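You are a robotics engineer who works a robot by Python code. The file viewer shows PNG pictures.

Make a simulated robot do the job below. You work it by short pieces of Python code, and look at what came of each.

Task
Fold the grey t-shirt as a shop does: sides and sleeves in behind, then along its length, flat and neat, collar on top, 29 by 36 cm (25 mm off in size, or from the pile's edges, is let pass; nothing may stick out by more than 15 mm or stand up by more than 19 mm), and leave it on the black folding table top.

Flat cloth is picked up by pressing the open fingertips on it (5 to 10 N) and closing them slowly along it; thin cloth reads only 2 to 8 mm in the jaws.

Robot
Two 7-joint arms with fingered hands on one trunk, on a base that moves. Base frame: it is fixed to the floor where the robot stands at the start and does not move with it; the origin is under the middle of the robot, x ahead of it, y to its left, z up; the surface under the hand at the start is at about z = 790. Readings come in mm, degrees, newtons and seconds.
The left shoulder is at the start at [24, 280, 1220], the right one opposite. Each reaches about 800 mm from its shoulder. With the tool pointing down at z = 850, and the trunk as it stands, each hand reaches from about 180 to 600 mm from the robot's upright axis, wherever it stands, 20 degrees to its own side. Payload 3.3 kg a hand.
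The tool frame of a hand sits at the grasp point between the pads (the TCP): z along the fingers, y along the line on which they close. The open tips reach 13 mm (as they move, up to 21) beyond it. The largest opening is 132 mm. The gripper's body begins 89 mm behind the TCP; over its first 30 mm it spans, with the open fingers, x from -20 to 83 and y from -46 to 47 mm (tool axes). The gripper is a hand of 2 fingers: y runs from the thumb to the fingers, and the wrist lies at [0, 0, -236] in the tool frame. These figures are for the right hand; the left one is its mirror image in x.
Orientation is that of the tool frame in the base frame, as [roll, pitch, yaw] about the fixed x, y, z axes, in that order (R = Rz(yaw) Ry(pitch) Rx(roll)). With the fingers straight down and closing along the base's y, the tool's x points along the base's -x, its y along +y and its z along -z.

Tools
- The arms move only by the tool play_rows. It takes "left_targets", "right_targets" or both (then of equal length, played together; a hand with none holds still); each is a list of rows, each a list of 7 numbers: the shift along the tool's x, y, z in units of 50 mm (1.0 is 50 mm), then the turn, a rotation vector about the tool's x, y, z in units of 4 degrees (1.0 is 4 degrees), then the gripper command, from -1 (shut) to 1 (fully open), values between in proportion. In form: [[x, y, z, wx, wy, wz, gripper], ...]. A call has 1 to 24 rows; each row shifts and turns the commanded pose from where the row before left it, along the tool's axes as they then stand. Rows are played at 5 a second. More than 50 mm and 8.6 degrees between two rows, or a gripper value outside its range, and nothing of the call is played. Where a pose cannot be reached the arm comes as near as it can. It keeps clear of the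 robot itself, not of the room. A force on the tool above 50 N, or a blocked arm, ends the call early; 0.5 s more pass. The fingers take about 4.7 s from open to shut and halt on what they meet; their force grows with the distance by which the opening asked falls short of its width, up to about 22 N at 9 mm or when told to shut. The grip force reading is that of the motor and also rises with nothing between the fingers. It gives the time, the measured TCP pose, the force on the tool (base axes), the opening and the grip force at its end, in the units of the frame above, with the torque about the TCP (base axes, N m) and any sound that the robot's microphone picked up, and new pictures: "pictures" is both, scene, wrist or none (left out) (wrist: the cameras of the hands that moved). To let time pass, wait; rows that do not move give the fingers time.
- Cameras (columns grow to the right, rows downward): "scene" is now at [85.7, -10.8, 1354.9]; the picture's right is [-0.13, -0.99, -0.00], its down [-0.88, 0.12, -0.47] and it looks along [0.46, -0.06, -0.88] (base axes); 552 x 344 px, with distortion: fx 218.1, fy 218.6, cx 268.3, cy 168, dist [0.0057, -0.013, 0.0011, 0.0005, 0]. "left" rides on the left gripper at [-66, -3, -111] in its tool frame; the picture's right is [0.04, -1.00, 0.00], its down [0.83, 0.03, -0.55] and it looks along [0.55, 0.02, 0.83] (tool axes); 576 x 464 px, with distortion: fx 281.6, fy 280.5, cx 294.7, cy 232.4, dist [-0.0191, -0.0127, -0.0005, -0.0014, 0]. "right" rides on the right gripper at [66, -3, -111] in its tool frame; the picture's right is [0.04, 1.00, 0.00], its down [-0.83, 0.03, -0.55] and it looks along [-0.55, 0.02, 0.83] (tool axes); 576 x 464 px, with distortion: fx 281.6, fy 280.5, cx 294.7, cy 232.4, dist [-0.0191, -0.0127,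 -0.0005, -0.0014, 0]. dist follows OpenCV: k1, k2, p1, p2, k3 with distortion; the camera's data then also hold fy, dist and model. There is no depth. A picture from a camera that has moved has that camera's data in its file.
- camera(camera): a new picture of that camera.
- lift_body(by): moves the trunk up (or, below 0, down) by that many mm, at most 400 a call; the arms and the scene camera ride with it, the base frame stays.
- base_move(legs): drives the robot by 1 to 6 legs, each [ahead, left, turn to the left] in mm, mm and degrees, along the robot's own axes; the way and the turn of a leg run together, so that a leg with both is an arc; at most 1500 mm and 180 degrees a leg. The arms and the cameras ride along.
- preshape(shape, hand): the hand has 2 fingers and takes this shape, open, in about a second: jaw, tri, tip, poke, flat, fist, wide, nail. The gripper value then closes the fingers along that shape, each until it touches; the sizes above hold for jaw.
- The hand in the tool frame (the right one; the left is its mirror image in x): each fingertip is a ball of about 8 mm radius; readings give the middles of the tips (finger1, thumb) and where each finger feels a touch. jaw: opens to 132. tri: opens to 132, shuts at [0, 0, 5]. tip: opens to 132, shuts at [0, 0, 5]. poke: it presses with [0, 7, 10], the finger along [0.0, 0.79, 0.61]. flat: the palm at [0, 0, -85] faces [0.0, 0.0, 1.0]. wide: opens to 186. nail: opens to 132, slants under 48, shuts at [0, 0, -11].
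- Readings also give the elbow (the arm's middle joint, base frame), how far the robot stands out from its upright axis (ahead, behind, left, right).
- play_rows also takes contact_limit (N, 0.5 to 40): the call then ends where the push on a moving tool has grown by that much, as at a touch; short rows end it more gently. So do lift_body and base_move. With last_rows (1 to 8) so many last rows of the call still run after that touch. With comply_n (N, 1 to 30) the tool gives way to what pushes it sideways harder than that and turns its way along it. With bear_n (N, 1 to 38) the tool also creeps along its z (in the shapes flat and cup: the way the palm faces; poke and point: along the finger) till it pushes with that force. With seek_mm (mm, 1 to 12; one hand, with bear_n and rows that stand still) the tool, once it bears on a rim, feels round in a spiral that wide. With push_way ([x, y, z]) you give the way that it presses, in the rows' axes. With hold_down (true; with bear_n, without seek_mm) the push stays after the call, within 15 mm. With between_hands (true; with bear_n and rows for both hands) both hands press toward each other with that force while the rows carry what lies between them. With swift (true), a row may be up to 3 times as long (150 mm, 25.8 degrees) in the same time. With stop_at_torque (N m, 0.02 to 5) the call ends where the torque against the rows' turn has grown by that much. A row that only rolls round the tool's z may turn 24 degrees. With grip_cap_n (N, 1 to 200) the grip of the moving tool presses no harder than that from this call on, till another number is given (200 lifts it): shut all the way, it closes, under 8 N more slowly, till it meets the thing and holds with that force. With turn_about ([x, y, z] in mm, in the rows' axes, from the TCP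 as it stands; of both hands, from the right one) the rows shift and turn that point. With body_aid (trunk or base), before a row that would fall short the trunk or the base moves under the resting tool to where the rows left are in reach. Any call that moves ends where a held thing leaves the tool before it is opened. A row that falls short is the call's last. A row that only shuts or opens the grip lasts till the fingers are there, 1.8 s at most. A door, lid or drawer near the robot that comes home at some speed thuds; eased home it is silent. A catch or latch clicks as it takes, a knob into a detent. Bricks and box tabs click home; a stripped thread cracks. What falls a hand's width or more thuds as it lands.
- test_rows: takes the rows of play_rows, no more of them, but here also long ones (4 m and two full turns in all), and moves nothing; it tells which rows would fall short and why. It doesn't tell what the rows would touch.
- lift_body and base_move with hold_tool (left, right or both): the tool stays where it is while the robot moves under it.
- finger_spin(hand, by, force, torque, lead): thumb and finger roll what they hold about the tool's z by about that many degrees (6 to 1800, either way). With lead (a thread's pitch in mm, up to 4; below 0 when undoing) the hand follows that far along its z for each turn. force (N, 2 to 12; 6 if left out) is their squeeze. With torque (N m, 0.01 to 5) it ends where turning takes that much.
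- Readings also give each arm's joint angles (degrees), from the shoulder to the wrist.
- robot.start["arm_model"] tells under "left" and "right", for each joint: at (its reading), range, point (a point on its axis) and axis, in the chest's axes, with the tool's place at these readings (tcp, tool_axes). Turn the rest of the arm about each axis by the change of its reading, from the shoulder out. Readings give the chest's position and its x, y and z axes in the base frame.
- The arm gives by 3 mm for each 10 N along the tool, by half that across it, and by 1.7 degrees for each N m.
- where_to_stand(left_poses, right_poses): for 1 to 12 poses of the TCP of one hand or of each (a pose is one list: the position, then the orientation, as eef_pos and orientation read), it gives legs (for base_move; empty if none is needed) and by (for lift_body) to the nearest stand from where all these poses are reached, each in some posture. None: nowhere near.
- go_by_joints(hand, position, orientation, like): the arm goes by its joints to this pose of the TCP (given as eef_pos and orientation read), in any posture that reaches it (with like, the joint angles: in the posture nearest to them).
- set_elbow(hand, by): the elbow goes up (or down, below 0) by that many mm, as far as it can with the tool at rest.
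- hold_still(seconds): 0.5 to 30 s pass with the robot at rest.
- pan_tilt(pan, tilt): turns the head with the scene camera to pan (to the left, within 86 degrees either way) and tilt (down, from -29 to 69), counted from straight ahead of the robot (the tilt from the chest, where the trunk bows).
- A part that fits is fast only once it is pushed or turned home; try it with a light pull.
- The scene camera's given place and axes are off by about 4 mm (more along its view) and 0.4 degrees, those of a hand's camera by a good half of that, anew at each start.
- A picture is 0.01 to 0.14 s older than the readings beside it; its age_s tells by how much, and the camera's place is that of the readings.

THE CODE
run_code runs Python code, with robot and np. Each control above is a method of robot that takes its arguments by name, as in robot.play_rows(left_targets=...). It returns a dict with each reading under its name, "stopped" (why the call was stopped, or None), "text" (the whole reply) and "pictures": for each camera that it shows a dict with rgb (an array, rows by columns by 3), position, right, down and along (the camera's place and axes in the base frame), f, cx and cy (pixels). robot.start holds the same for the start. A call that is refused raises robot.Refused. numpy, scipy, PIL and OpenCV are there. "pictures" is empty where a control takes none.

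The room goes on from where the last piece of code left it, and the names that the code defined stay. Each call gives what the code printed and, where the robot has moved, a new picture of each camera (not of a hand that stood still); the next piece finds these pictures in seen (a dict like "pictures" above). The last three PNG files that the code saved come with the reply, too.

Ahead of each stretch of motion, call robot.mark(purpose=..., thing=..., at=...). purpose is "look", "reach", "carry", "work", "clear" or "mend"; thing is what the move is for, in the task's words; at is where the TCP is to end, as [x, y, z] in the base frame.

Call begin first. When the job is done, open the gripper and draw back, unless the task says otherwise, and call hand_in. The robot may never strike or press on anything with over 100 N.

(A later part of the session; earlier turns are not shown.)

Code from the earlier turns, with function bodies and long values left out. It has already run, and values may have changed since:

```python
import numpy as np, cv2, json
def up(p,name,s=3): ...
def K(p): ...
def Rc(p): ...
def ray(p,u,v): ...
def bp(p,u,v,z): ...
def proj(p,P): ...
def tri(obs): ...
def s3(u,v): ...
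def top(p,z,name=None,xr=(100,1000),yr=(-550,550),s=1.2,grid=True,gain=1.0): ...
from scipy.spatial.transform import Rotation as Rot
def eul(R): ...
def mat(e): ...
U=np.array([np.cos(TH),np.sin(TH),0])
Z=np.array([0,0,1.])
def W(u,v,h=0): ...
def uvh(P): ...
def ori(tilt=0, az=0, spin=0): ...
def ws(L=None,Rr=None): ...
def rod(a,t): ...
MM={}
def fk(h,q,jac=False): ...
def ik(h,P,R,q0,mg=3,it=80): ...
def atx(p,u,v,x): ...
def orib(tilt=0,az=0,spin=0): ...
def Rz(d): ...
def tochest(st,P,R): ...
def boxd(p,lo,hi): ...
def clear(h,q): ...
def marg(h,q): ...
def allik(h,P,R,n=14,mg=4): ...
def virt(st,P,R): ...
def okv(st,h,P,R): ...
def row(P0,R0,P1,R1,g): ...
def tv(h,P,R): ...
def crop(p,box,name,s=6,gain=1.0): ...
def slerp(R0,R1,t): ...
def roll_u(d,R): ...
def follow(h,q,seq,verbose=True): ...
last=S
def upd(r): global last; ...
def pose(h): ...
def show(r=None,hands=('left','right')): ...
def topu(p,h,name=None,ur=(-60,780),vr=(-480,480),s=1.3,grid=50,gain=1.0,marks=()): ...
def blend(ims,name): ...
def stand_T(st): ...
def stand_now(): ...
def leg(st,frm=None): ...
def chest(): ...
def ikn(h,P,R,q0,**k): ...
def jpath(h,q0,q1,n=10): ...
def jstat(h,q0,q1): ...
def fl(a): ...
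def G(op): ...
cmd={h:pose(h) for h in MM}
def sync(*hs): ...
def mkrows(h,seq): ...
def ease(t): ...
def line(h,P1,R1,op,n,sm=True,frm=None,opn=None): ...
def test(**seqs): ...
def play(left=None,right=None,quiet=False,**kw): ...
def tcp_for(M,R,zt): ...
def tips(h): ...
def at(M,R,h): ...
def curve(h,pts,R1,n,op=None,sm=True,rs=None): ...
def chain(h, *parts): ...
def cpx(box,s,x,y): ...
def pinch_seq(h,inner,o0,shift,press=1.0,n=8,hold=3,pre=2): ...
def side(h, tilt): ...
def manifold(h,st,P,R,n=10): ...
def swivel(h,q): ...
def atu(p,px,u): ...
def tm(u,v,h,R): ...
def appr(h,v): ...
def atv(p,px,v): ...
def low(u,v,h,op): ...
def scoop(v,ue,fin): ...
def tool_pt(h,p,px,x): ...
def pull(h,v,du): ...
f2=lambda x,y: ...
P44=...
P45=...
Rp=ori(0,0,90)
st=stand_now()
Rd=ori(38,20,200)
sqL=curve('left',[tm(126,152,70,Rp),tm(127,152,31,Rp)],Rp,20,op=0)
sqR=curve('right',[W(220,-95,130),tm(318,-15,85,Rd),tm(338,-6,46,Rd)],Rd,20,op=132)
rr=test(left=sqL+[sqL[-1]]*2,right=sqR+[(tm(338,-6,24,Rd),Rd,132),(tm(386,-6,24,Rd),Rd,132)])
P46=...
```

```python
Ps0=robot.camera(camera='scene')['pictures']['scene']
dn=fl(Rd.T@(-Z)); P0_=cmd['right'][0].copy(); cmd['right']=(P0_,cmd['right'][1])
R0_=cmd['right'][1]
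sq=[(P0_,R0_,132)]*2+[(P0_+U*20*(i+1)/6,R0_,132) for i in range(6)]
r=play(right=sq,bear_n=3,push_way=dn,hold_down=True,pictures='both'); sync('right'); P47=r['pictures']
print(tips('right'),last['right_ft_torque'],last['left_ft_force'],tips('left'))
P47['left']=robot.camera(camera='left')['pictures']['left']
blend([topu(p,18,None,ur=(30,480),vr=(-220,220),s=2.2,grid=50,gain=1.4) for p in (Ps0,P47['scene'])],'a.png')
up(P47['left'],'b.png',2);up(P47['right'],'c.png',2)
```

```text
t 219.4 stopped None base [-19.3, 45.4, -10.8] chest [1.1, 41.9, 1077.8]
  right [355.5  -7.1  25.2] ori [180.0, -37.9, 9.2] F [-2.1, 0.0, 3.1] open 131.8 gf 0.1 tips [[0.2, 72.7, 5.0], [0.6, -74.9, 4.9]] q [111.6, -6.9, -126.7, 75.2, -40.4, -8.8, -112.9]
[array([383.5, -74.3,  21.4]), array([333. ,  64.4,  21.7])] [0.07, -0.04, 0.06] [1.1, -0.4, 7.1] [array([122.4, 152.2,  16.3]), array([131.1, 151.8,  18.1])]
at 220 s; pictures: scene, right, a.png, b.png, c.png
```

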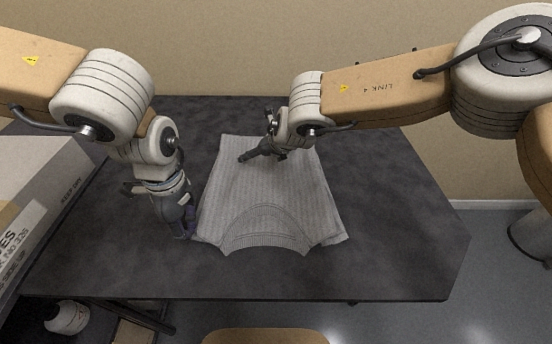

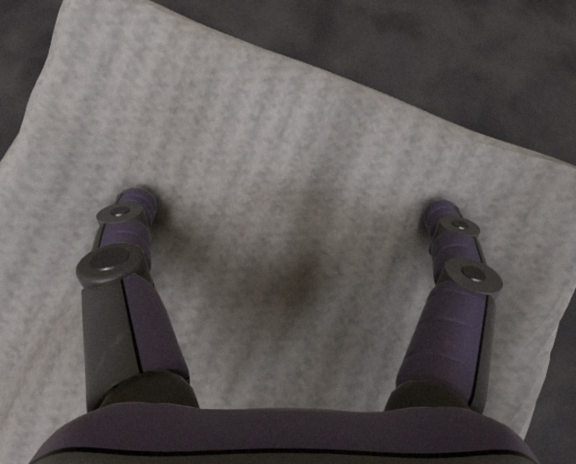

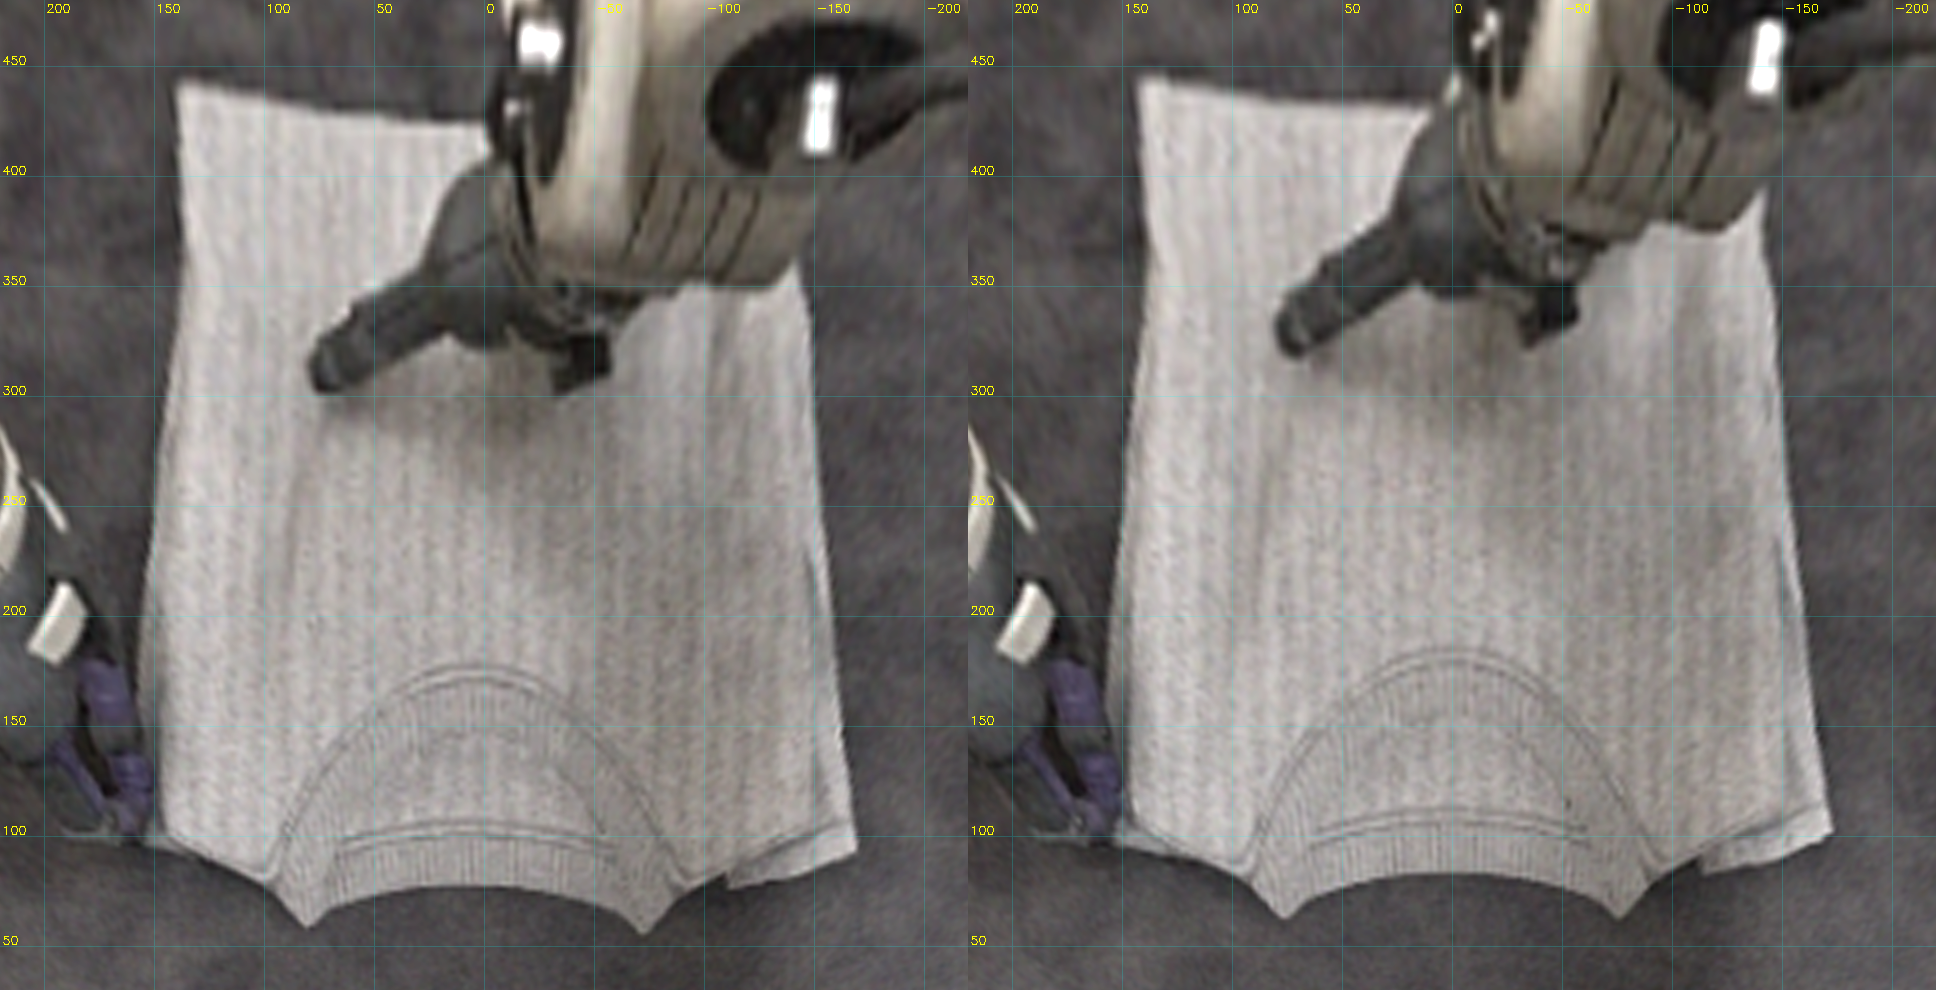

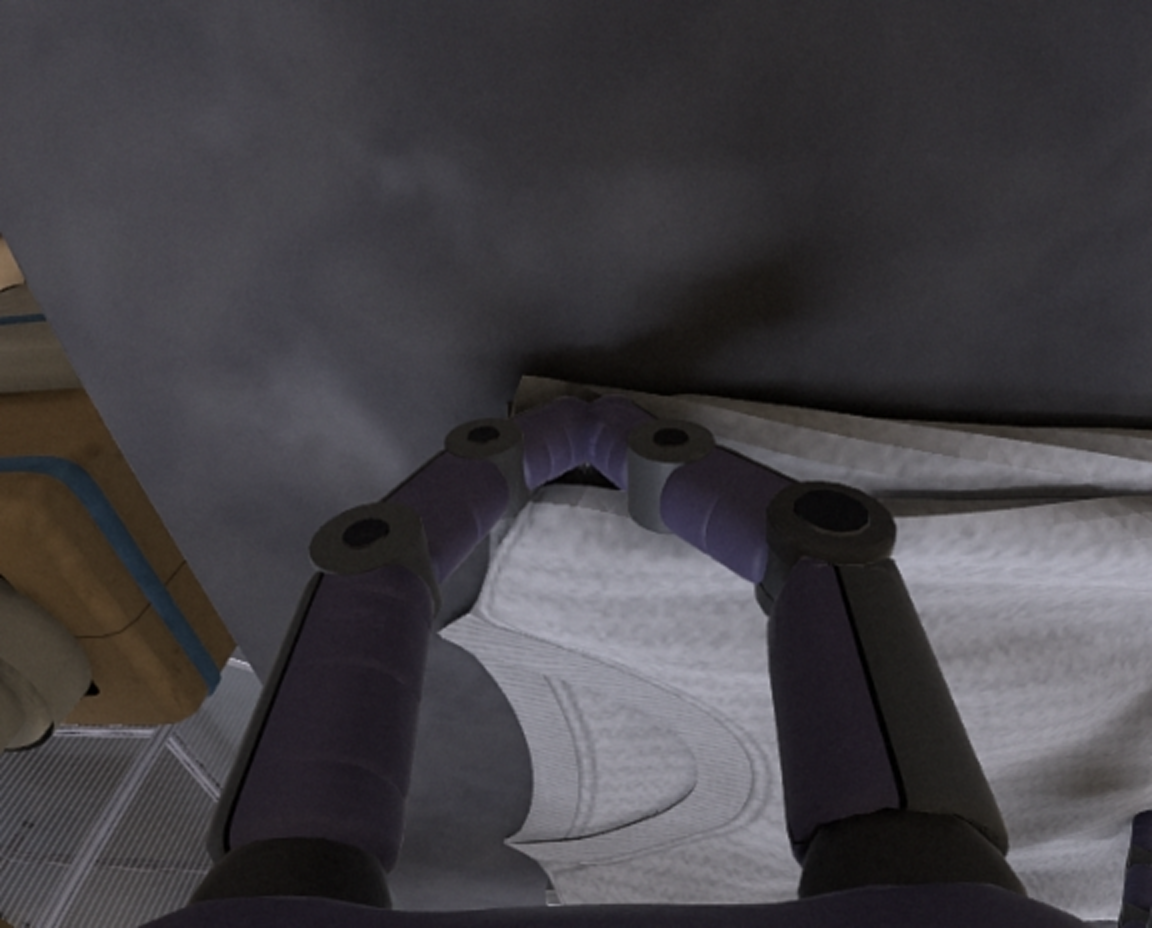

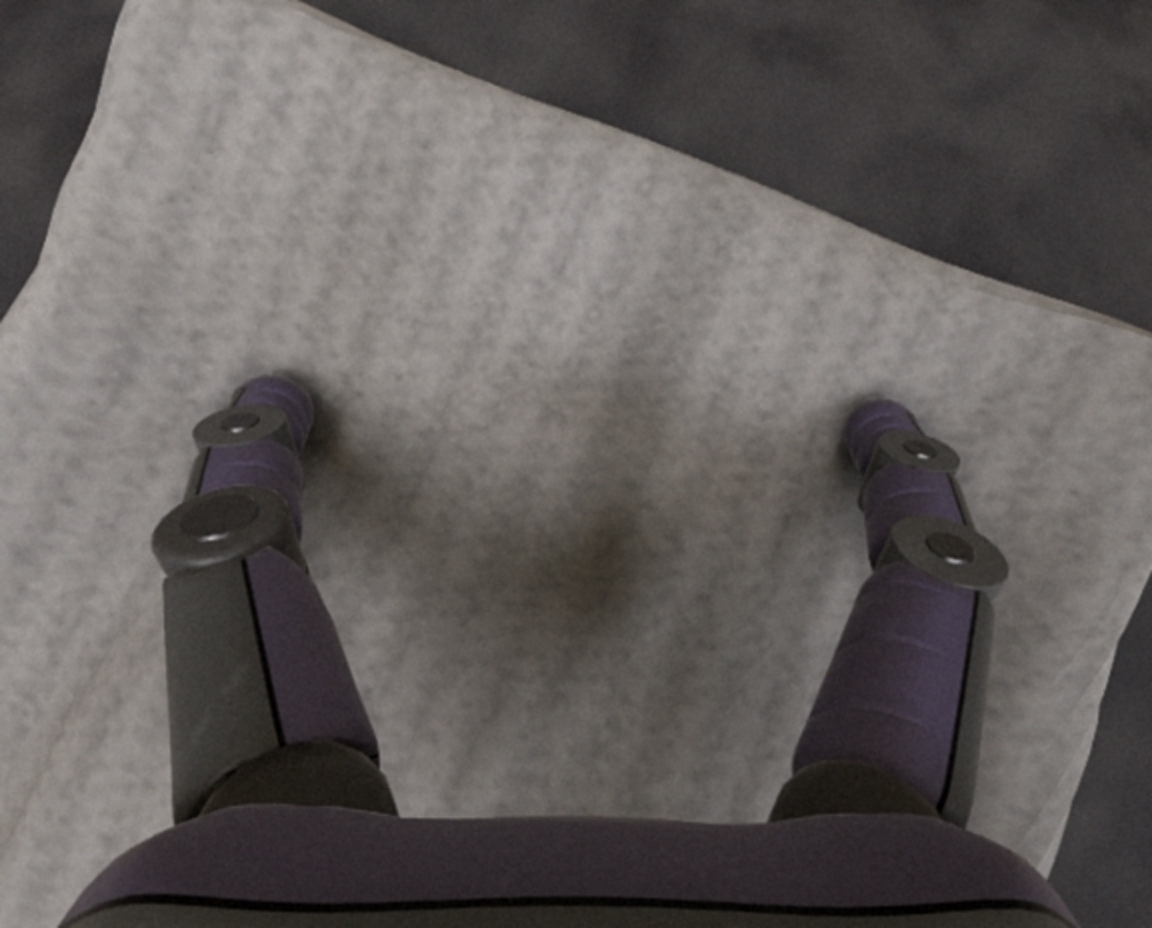

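```python
def gray(im): 
    g=cv2.cvtColor(im,cv2.COLOR_RGB2GRAY).astype(np.float32); return cv2.GaussianBlur(g,(0,0),1.2)-cv2.GaussianBlur(g,(0,0),7)
def shift(p1,p2,u,v,h1,h2=None,w=18,m=25,s=3):
    h2=h1 if h2 is None else h2
    A=gray(topu(p1,h1,None,ur=(u-w,u+w),vr=(v-w,v+w),s=s,grid=0));B=gray(topu(p2,h2,None,ur=(u-w-m,u+w+m),vr=(v-w-m,v+w+m),s=s,grid=0))
    c=cv2.matchTemplate(B,A,cv2.TM_CCOEFF_NORMED);i,j=np.unravel_index(c.argmax(),c.shape)
    return round(m-i/s,1),round(m-j/s,1),round(float(c.max()),2)
for u,v in ((360,70),(345,30),(390,30),(380,-20),(395,-60),(340,-20),(290,0),(330,-40)):
    print(u,v,shift(P46['right'],P47['right'],u,v,21,19))
for u,v in ((100,60),(110,-10),(170,-10),(130,100),(220,60),(250,-60),(100,-70)):
    print('L',u,v,shift(P46['left'],P47['left'],u,v,12))
```

```text
360 70 (np.float64(5.3), np.float64(1.3), 0.54)
345 30 (np.float64(7.3), np.float64(1.0), 0.65)
390 30 (np.float64(7.0), np.float64(2.3), 0.8)
380 -20 (np.float64(8.0), np.float64(1.3), 0.83)
395 -60 (np.float64(7.7), np.float64(1.3), 0.46)
340 -20 (np.float64(8.7), np.float64(0.0), 0.74)
290 0 (np.float64(8.0), np.float64(0.0), 0.74)
330 -40 (np.float64(8.7), np.float64(-0.3), 0.79)
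L 100 60 (np.float64(3.7), np.float64(-1.3), 0.76)
L 110 -10 (np.float64(5.7), np.float64(-4.7), 0.64)
L 170 -10 (np.float64(8.7), np.float64(-4.7), 0.67)
L 130 100 (np.float64(-0.7), np.float64(10.3), 0.53)
L 220 60 (np.float64(-2.3), np.float64(2.3), 0.91)
L 250 -60 (np.float64(-11.3), np.float64(23.7), 0.91)
L 100 -70 (np.float64(7.0), np.float64(-4.3), 0.9)
at 220 s; pictures: none, as the robot has not moved
```

```python
def hmap(pairs,ur=(50,470),vr=(-190,180),s=1.5,hs=np.arange(4,60,1.0),win=7):
    sc=[]
    for hh in hs:
        tot=0;wt=0
        for p,q in pairs:
            I=[];Mk=[]
            for c in (p,q):
                im=topu(c,hh,None,ur=ur,vr=vr,s=s,grid=0).astype(np.float32);g=im.mean(2)
                thr=c.setdefault('_thr',0.68*np.percentile(c['rgb'].mean(2)[c['rgb'][...,2]>=0.93*c['rgb'][...,0]],97))
                m=((g>thr)&(im[...,2]>0.9*im[...,0])).astype(np.float32);m=cv2.erode(m,np.ones((5,5)))
                n=lambda x,sg:cv2.GaussianBlur(x*m,(0,0),sg)/(cv2.GaussianBlur(m,(0,0),sg)+1e-4)
                I.append((n(g,1.2*s)-n(g,4*s))*m);Mk.append(m)
            m=Mk[0]*Mk[1];B=lambda x:cv2.GaussianBlur(x*m,(0,0),win*s)
            w=B(np.ones_like(m));c=B(I[0]*I[1])/np.sqrt(B(I[0]**2)*B(I[1]**2)+1e-6)
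            tot=tot+c*w;wt=wt+w
        sc.append(np.where(wt>.3,tot/(wt+1e-6),-1))
    sc=np.array(sc);return hs[sc.argmax(0)],sc.max(0),(ur,vr,s)
def htab(H,us,vs,thr=.45):
    Hm,C,(ur,vr,s)=H;print('  u\\v'+''.join('%5d'%v for v in vs))
    for u in us:
        print('%5d'%u+''.join(('%5d'%Hm[i,j] if C[i,j]>thr else '    .') for v in vs for i,j in [(int((ur[1]-u)*s),int((vr[1]-v)*s))]))
H1=hmap([(P44['left'],P44['right']),(P45['left'],P45['right'])])
htab(H1,range(420,70,-15),range(140,-170,-15))
```

```text
u\v  140  125  110   95   80   65   50   35   20    5  -10  -25  -40  -55  -70  -85 -100 -115 -130 -145 -160
  420    .    .    .    .   30   30   37   27    .    .    .   23   39   18   38   24    .    .    .    .    .
  405    .    .    .    .   30    .    .   56    .    .    .   59    .    .   46   13   51    .    5    .    .
  390    .    .    .    .    .    .    .    .    .    .   16   16    .    .    .    .    .    .    .    .    .
  375    .    .    .    .   21   11   10   18    7   47   15   15    8    .    4    .    .    .   39    .    .
  360    .    .    .    .   20   12    .   41   41    .    .    .    .   57    .   32    .    .    .    .    .
  345    .    .    .    .   27   28    .   42   42   49   30   38   52   57   16   32   32    .    7   31    .
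  330    .    .    .    .   56   28    .    .   43   43   30   38   53    .    .   24   23   46    .    .    .
  315    .    .    .    8   55   36    .    .   59   44   30   45    .    7    .   24   23    .   42   34    .
  300    .    .   12   30   46    .    8    .    .    .    .    .    .    .   47    .    .    .   41   34    .
  285    .    .    5    6    .    .    .    .    .    .    .    .    .    9   41   41    .    4    5   33    .
  270    .   17    .    6   11    .    .    .    .    .    .    .    .    .    .   36   52   52    .   32    .
  255    .   15    .    5    .    .    .    .    .    .    .    .    .    .    .    .   52   52   13   37    .
  240    .   14   13    4    .    .    .   31    .    .    .    .    .    .    .    .   12    .   42    5   14
  225    .   21   14    .    .   29   29    5    5   32    .   17   18   31    .    .    .    .   12    .    .
  210    .   28   14    .    .   28   51   56    .    .    .    .    .    .   50    .    .   10   39   12    .
  195    .   20    .   42   47   14   55    .    .    .    .    .    .    .   44   45   20    .   38   28    .
  180    .   31   15   15    6    6   24   23   22   20    .   25    .    .    .    .    .   49   39   27    .
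  165    .   31    9   50   37   37   24   22   21   20    .    .   16    .    .    .    .   49   21   21    .
  150   11   31   41   50   27   24   24    .   11   11   11   11    .    .    .    .   30   31   21   21    .
  135    .   17   30    6    .   24    .   11   11   11   12   12   12    .    .    .    .   49   45   37    .
  120    .    .    .    .    .    .   12   18   18   18   19   13   13   12    .    .    .    .    .    .    .
  105    .   13    .    .   20    .    .   18   17   18    .    .    .   12   20    .    .    .    .    .    .
   90    .    .    .    .   16   16    .    .    .    .    .    .    .    .    .    .    .    .    .    .    .
   75    .    .    .    .    .    .    .    .    .    .    .    .    .    .    .    .    .    .    .    .    .
at 220 s; pictures: none, as the robot has not moved
```

```python
PL,RL=cmd['left']
r=play(left=[(PL,RL,0)]*3,bear_n=12,hold_down=True); sync('left')
P0_,R0_=cmd['right']; R1_=Rot.from_rotvec(U*np.radians(-1.2)).as_matrix()@R0_
dn=fl(R0_.T@(-Z))
sq=[(P0_+Z*1.2,R1_,132)]*3+[(P0_+Z*1.2+U*16*(i+1)/5,R1_,132) for i in range(5)]
r=play(right=sq,bear_n=8,push_way=dn,hold_down=True,pictures='both'); sync('right'); P48=r['pictures']
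print(tips('right'),last['right_ft_torque'],last['left_ft_force'],tips('left'))
P48['left']=robot.camera(camera='left')['pictures']['left']
for u,v in ((365,70),(355,30),(395,30),(385,-20),(400,-60),(345,-20),(300,0),(335,-40)):
    print(u,v,shift(P47['right'],P48['right'],u,v,19,19))
for u,v in ((100,60),(110,-10),(170,-10),(110,100),(100,-70)):
    print('L',u,v,shift(P47['left'],P48['left'],u,v,12))
blend([topu(p,18,None,ur=(30,480),vr=(-220,220),s=2.2,grid=50,gain=1.4) for p in (P47['scene'],P48['scene'])],'a.png')
up(P48['left'],'b.png',2);up(P48['right'],'c.png',2)
```

```text
t 221.6 stopped None base [-19.3, 45.4, -10.8] chest [0.7, 42.0, 1077.9]
  left [127.7 151.8  22. ] ori [-179.9, -0.3, -100.8] F [-0.7, 0.4, 13.8] open 0.0 gf 22.1 tips [[-0.4, 5.0, 6.0], [0.0, -3.7, 4.2]] q [120.4, 17.4, -116.2, 116.2, -63.0, 14.6, 6.3]
  ! left_mean force [0.34, 0.64, 9.93]
  ! right_mean force [-1.61, 0.53, 3.06]
t 223.7 stopped None base [-19.3, 45.4, -10.8] chest [0.0, 42.0, 1077.8]
  right [370.4  -6.2  23.7] ori [179.3, -37.6, 9.9] F [-4.1, 0.8, 7.0] open 132.0 gf 0.2 tips [[-0.8, 74.3, 4.7], [0.3, -75.3, 3.7]] q [110.1, -8.6, -127.8, 68.7, -39.6, -5.2, -116.0]
[array([398.4, -75.1,  20.2]), array([346.6,  65.3,  20.2])] [0.27, 0.02, 0.16] [-0.1, 0.1, 13.1] [array([122.9, 152. ,  16. ]), array([131.6, 151.6,  17.8])]
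365 70 (np.float64(13.0), np.float64(1.0), 0.67)
355 30 (np.float64(14.0), np.float64(0.7), 0.72)
395 30 (np.float64(13.7), np.float64(1.7), 0.85)
385 -20 (np.float64(15.0), np.float64(1.0), 0.87)
400 -60 (np.float64(15.3), np.float64(1.3), 0.91)
345 -20 (np.float64(15.3), np.float64(0.7), 0.83)
300 0 (np.float64(15.7), np.float64(0.7), 0.81)
335 -40 (np.float64(15.7), np.float64(1.0), 0.84)
L 100 60 (np.float64(13.3), np.float64(-2.3), 0.83)
L 110 -10 (np.float64(14.3), np.float64(-3.3), 0.8)
L 170 -10 (np.float64(15.7), np.float64(0.0), 0.27)
L 110 100 (np.float64(14.7), np.float64(-2.3), 0.58)
L 100 -70 (np.float64(15.3), np.float64(-2.7), 0.91)
at 224 s; pictures: scene, right, a.png, b.png, c.png
```

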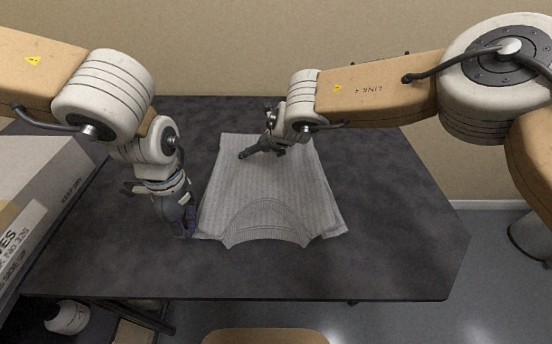

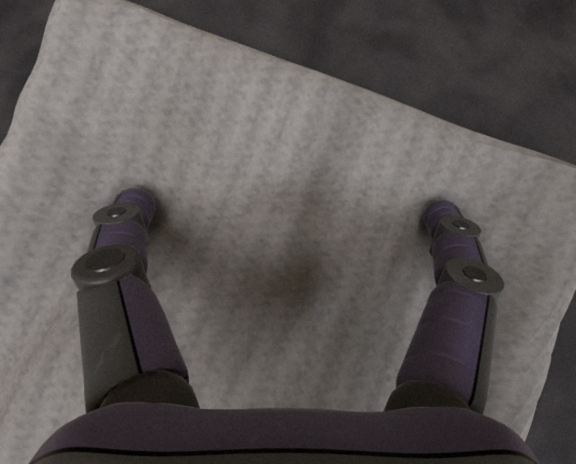

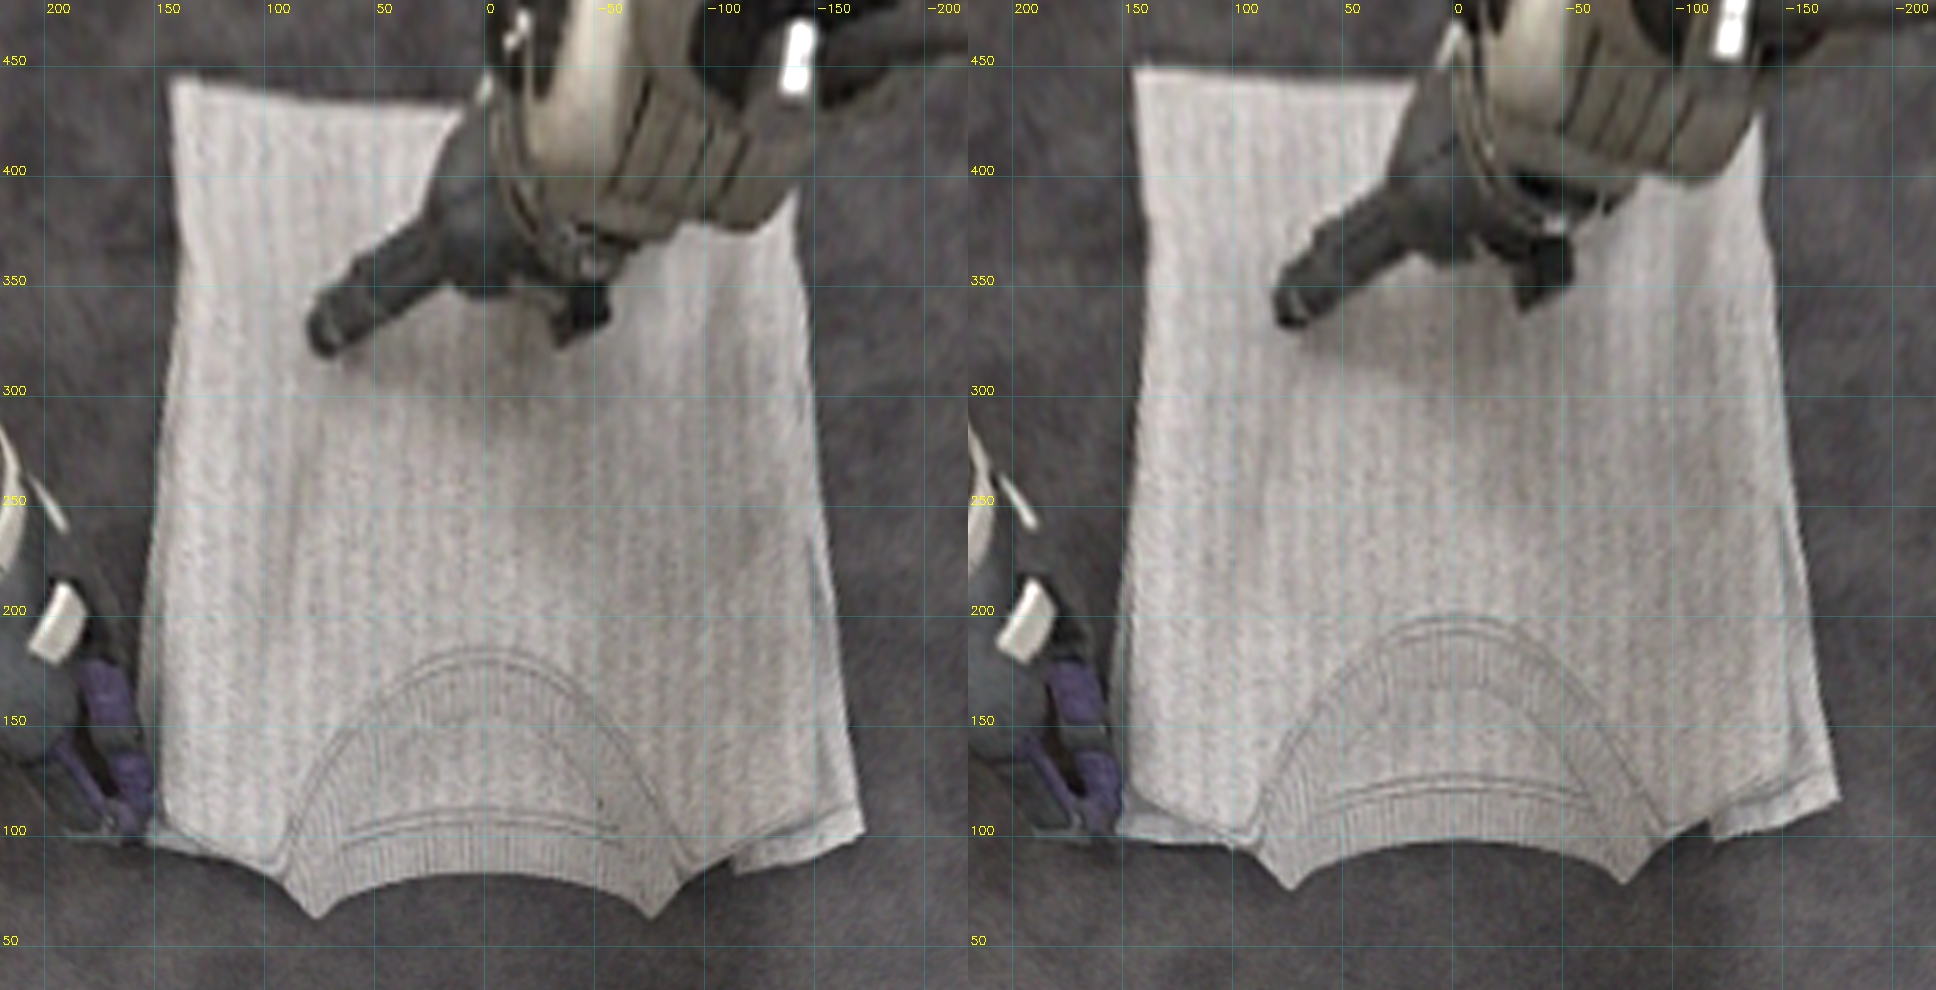

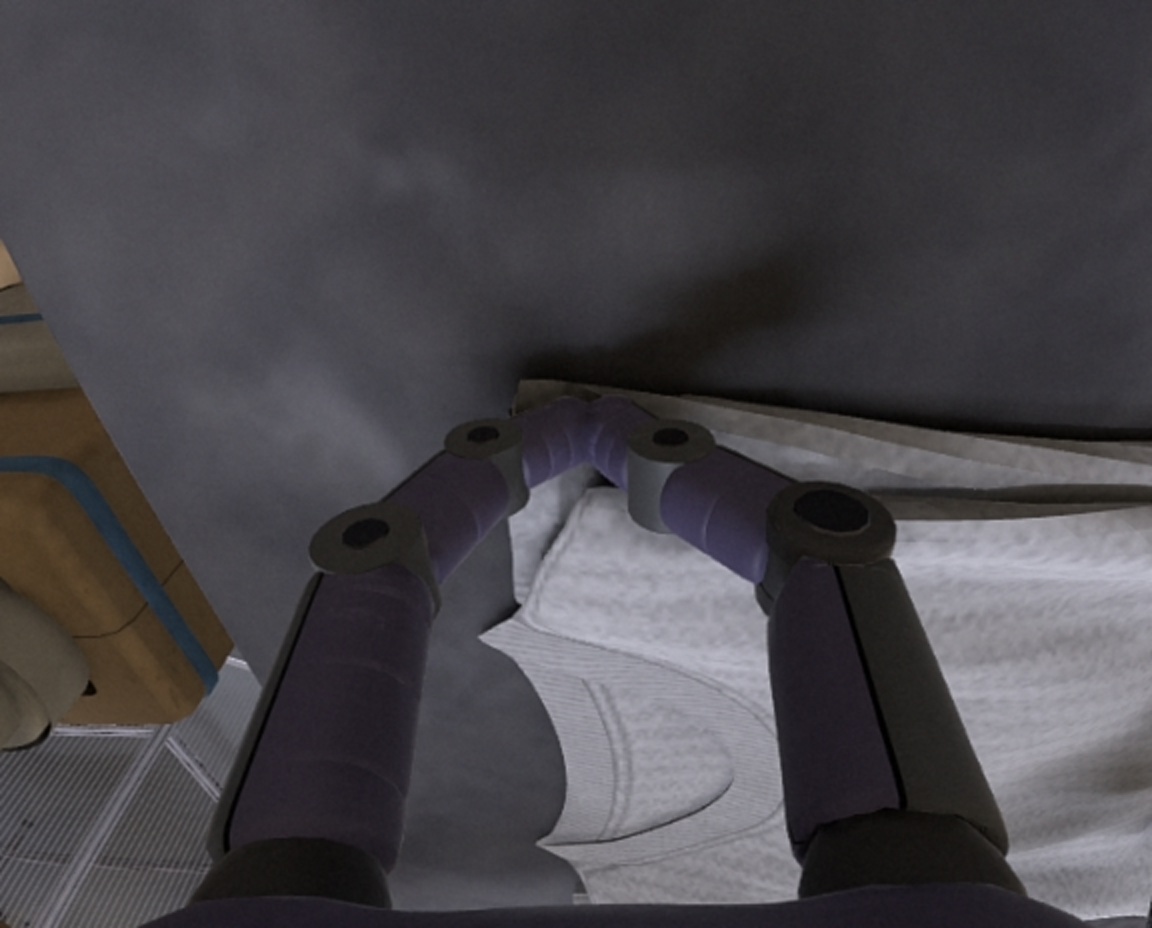

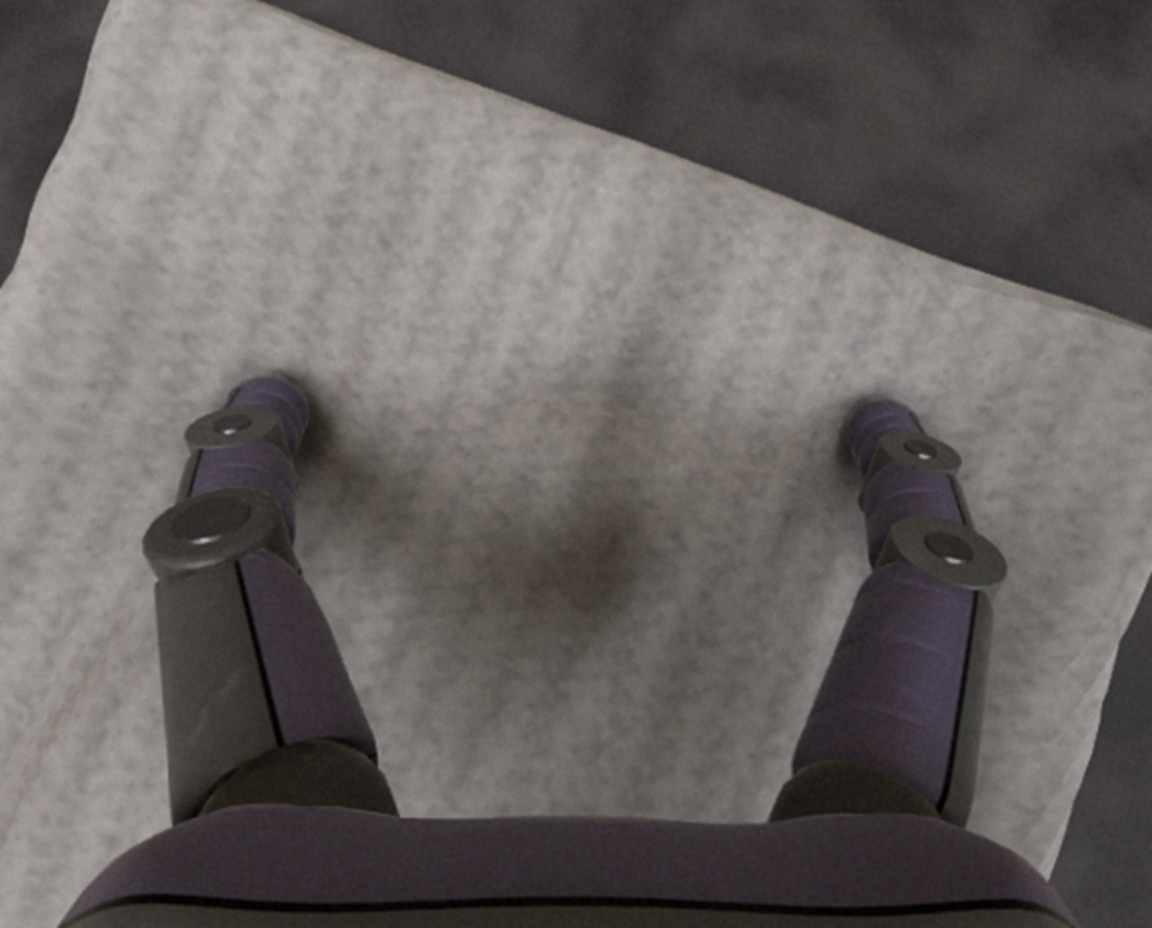

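```python
P0_,R0_=cmd['right']; R1_=Rot.from_rotvec(U*np.radians(-0.9)).as_matrix()@R0_
dn=fl(R0_.T@(-Z))
sq=[(P0_+Z*0.8+U*28*(i+1)/9,R1_,132) for i in range(9)]
rr=test(right=sq)
if 'every row' in rr['text']:
    robot.mark(purpose='mend',thing='grey t-shirt, slide top half even with the hem',at=fl(sq[-1][0]))
    r=play(right=sq,bear_n=7,push_way=dn,hold_down=True,pictures='both'); sync('right'); P49=r['pictures']
    print(tips('right'),last['right_ft_torque'],last['left_ft_force'],tips('left'))
    P49['left']=robot.camera(camera='left')['pictures']['left']
    blend([topu(p,18,None,ur=(50,500),vr=(-220,220),s=2.2,grid=50,gain=1.4) for p in (P48['scene'],P49['scene'])],'a.png')
    up(P49['left'],'b.png',2);up(P49['right'],'c.png',2)
```

```text
every row is in reach
right fingertips at the last pose, as now bent (base frame): [[606.0, -144.0, 805.0], [582.0, 4.0, 800.0]]
t 226.2 stopped None base [-19.3, 45.4, -10.8] chest [0.1, 42.0, 1077.8]
  right [399.   -6.1  24.6] ori [178.4, -37.2, 10.7] F [-4.7, 1.1, 7.2] open 132.0 gf 0.1 tips [[-0.8, 74.3, 4.7], [-0.2, -75.1, 5.2]] q [107.4, -12.0, -130.2, 56.3, -38.2, 1.8, -121.0]
[array([427.3, -74.9,  22. ]), array([375.4,  65.2,  18.7])] [0.44, 0.08, 0.24] [0.6, -0.6, 12.3] [array([123.2, 151.8,  16. ]), array([131.9, 151.4,  17.8])]
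at 226 s; pictures: scene, right, a.png, b.png, c.png
```

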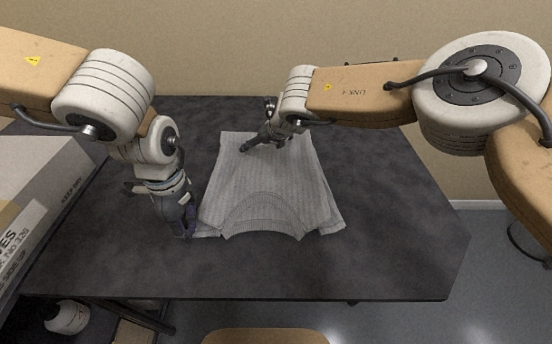

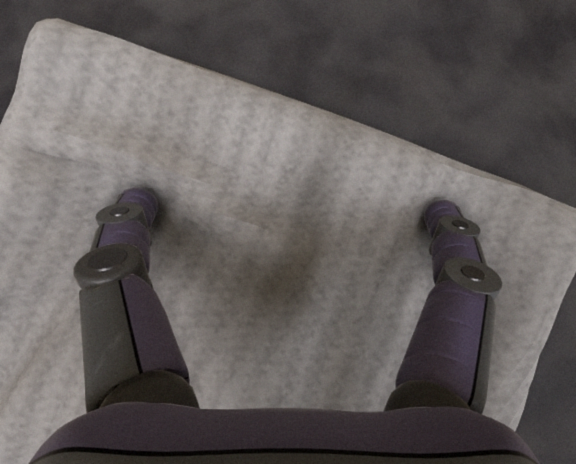

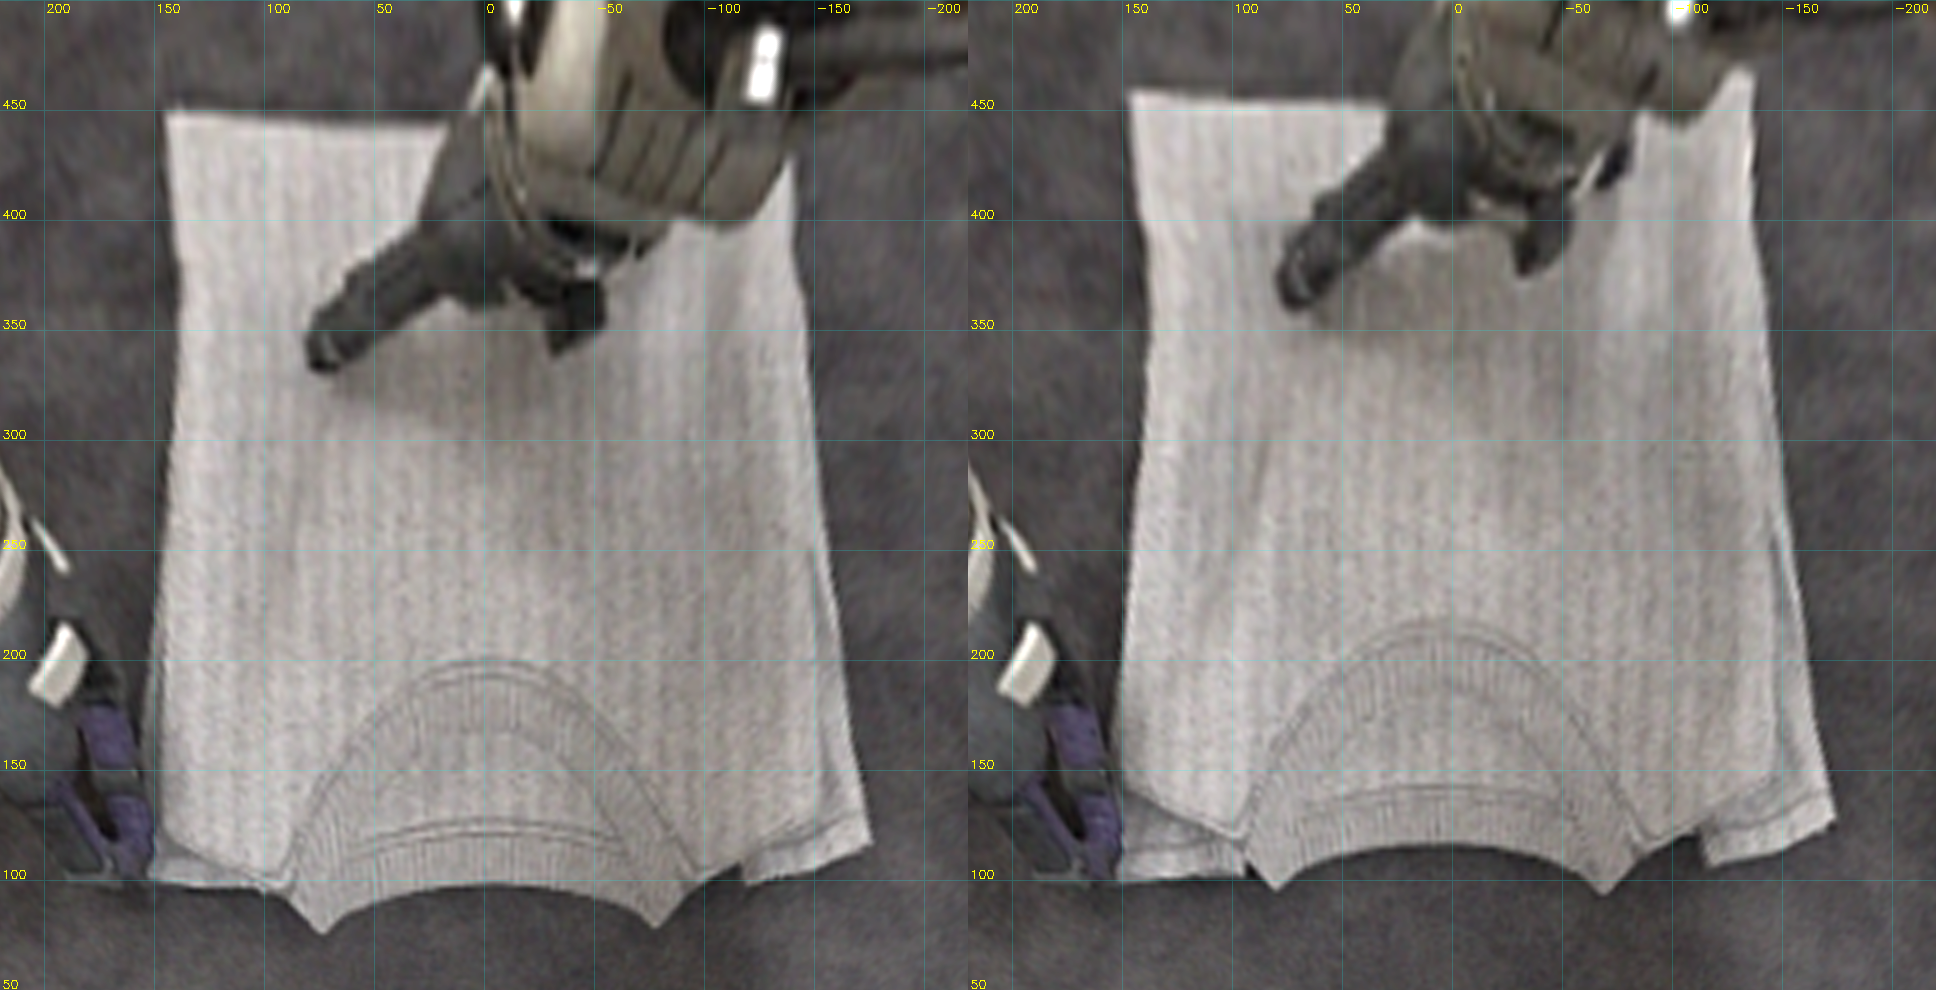

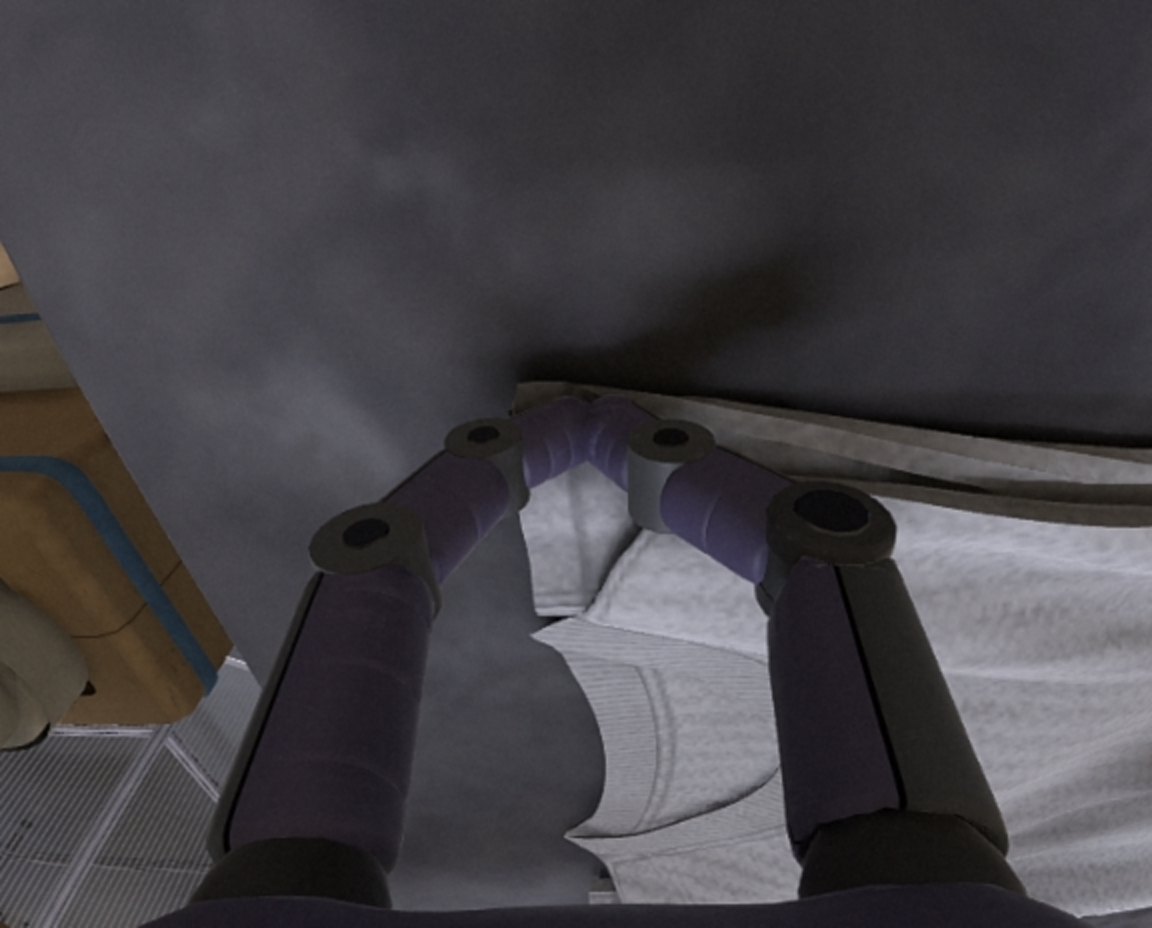

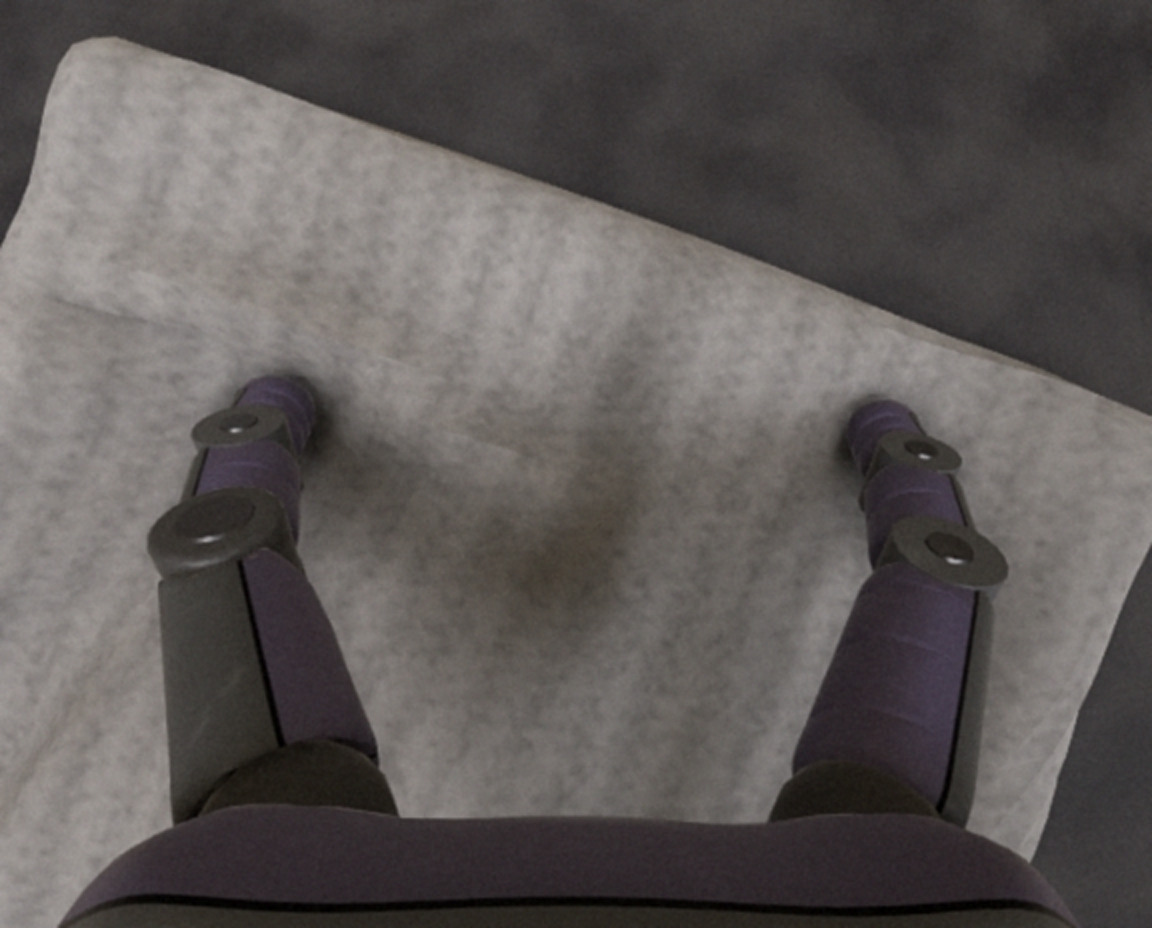

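```python
for u,v in ((365,90),(335,100),(355,30),(395,30),(385,-20),(400,-60),(345,-20),(320,0),(335,-40),(400,90)):
    print(u,v,shift(P48['right'],P49['right'],u,v,19,19,m=34,w=15))
for u,v in ((115,60),(125,-10),(185,20),(125,105),(115,-70),(165,60)):
    print('L',u,v,shift(P48['left'],P49['left'],u,v,12,m=30))
topu(P49['right'],20,'a.png',ur=(250,500),vr=(-200,200),s=3,grid=25,gain=1.3)
topu(P49['left'],12,'b.png',ur=(70,320),vr=(-200,200),s=3,grid=25,gain=1.3)
```

```text
365 90 (np.float64(18.0), np.float64(-1.3), 0.33)
335 100 (np.float64(16.7), np.float64(-2.3), 0.5)
355 30 (np.float64(19.0), np.float64(1.3), 0.52)
395 30 (np.float64(15.3), np.float64(1.7), 0.56)
385 -20 (np.float64(15.7), np.float64(1.3), 0.73)
400 -60 (np.float64(29.3), np.float64(-0.7), 0.75)
345 -20 (np.float64(15.7), np.float64(2.0), 0.6)
320 0 (np.float64(17.0), np.float64(2.7), 0.62)
335 -40 (np.float64(15.0), np.float64(3.3), 0.71)
400 90 (np.float64(11.3), np.float64(1.3), 0.55)
L 115 60 (np.float64(18.7), np.float64(-6.0), 0.53)
L 125 -10 (np.float64(17.0), np.float64(4.0), 0.83)
L 185 20 (np.float64(4.3), np.float64(-18.3), 0.92)
L 125 105 (np.float64(17.7), np.float64(-10.3), 0.68)
L 115 -70 (np.float64(17.0), np.float64(7.0), 0.69)
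L 165 60 (np.float64(-4.3), np.float64(13.7), 0.33)
at 226 s; pictures: a.png, b.png
```

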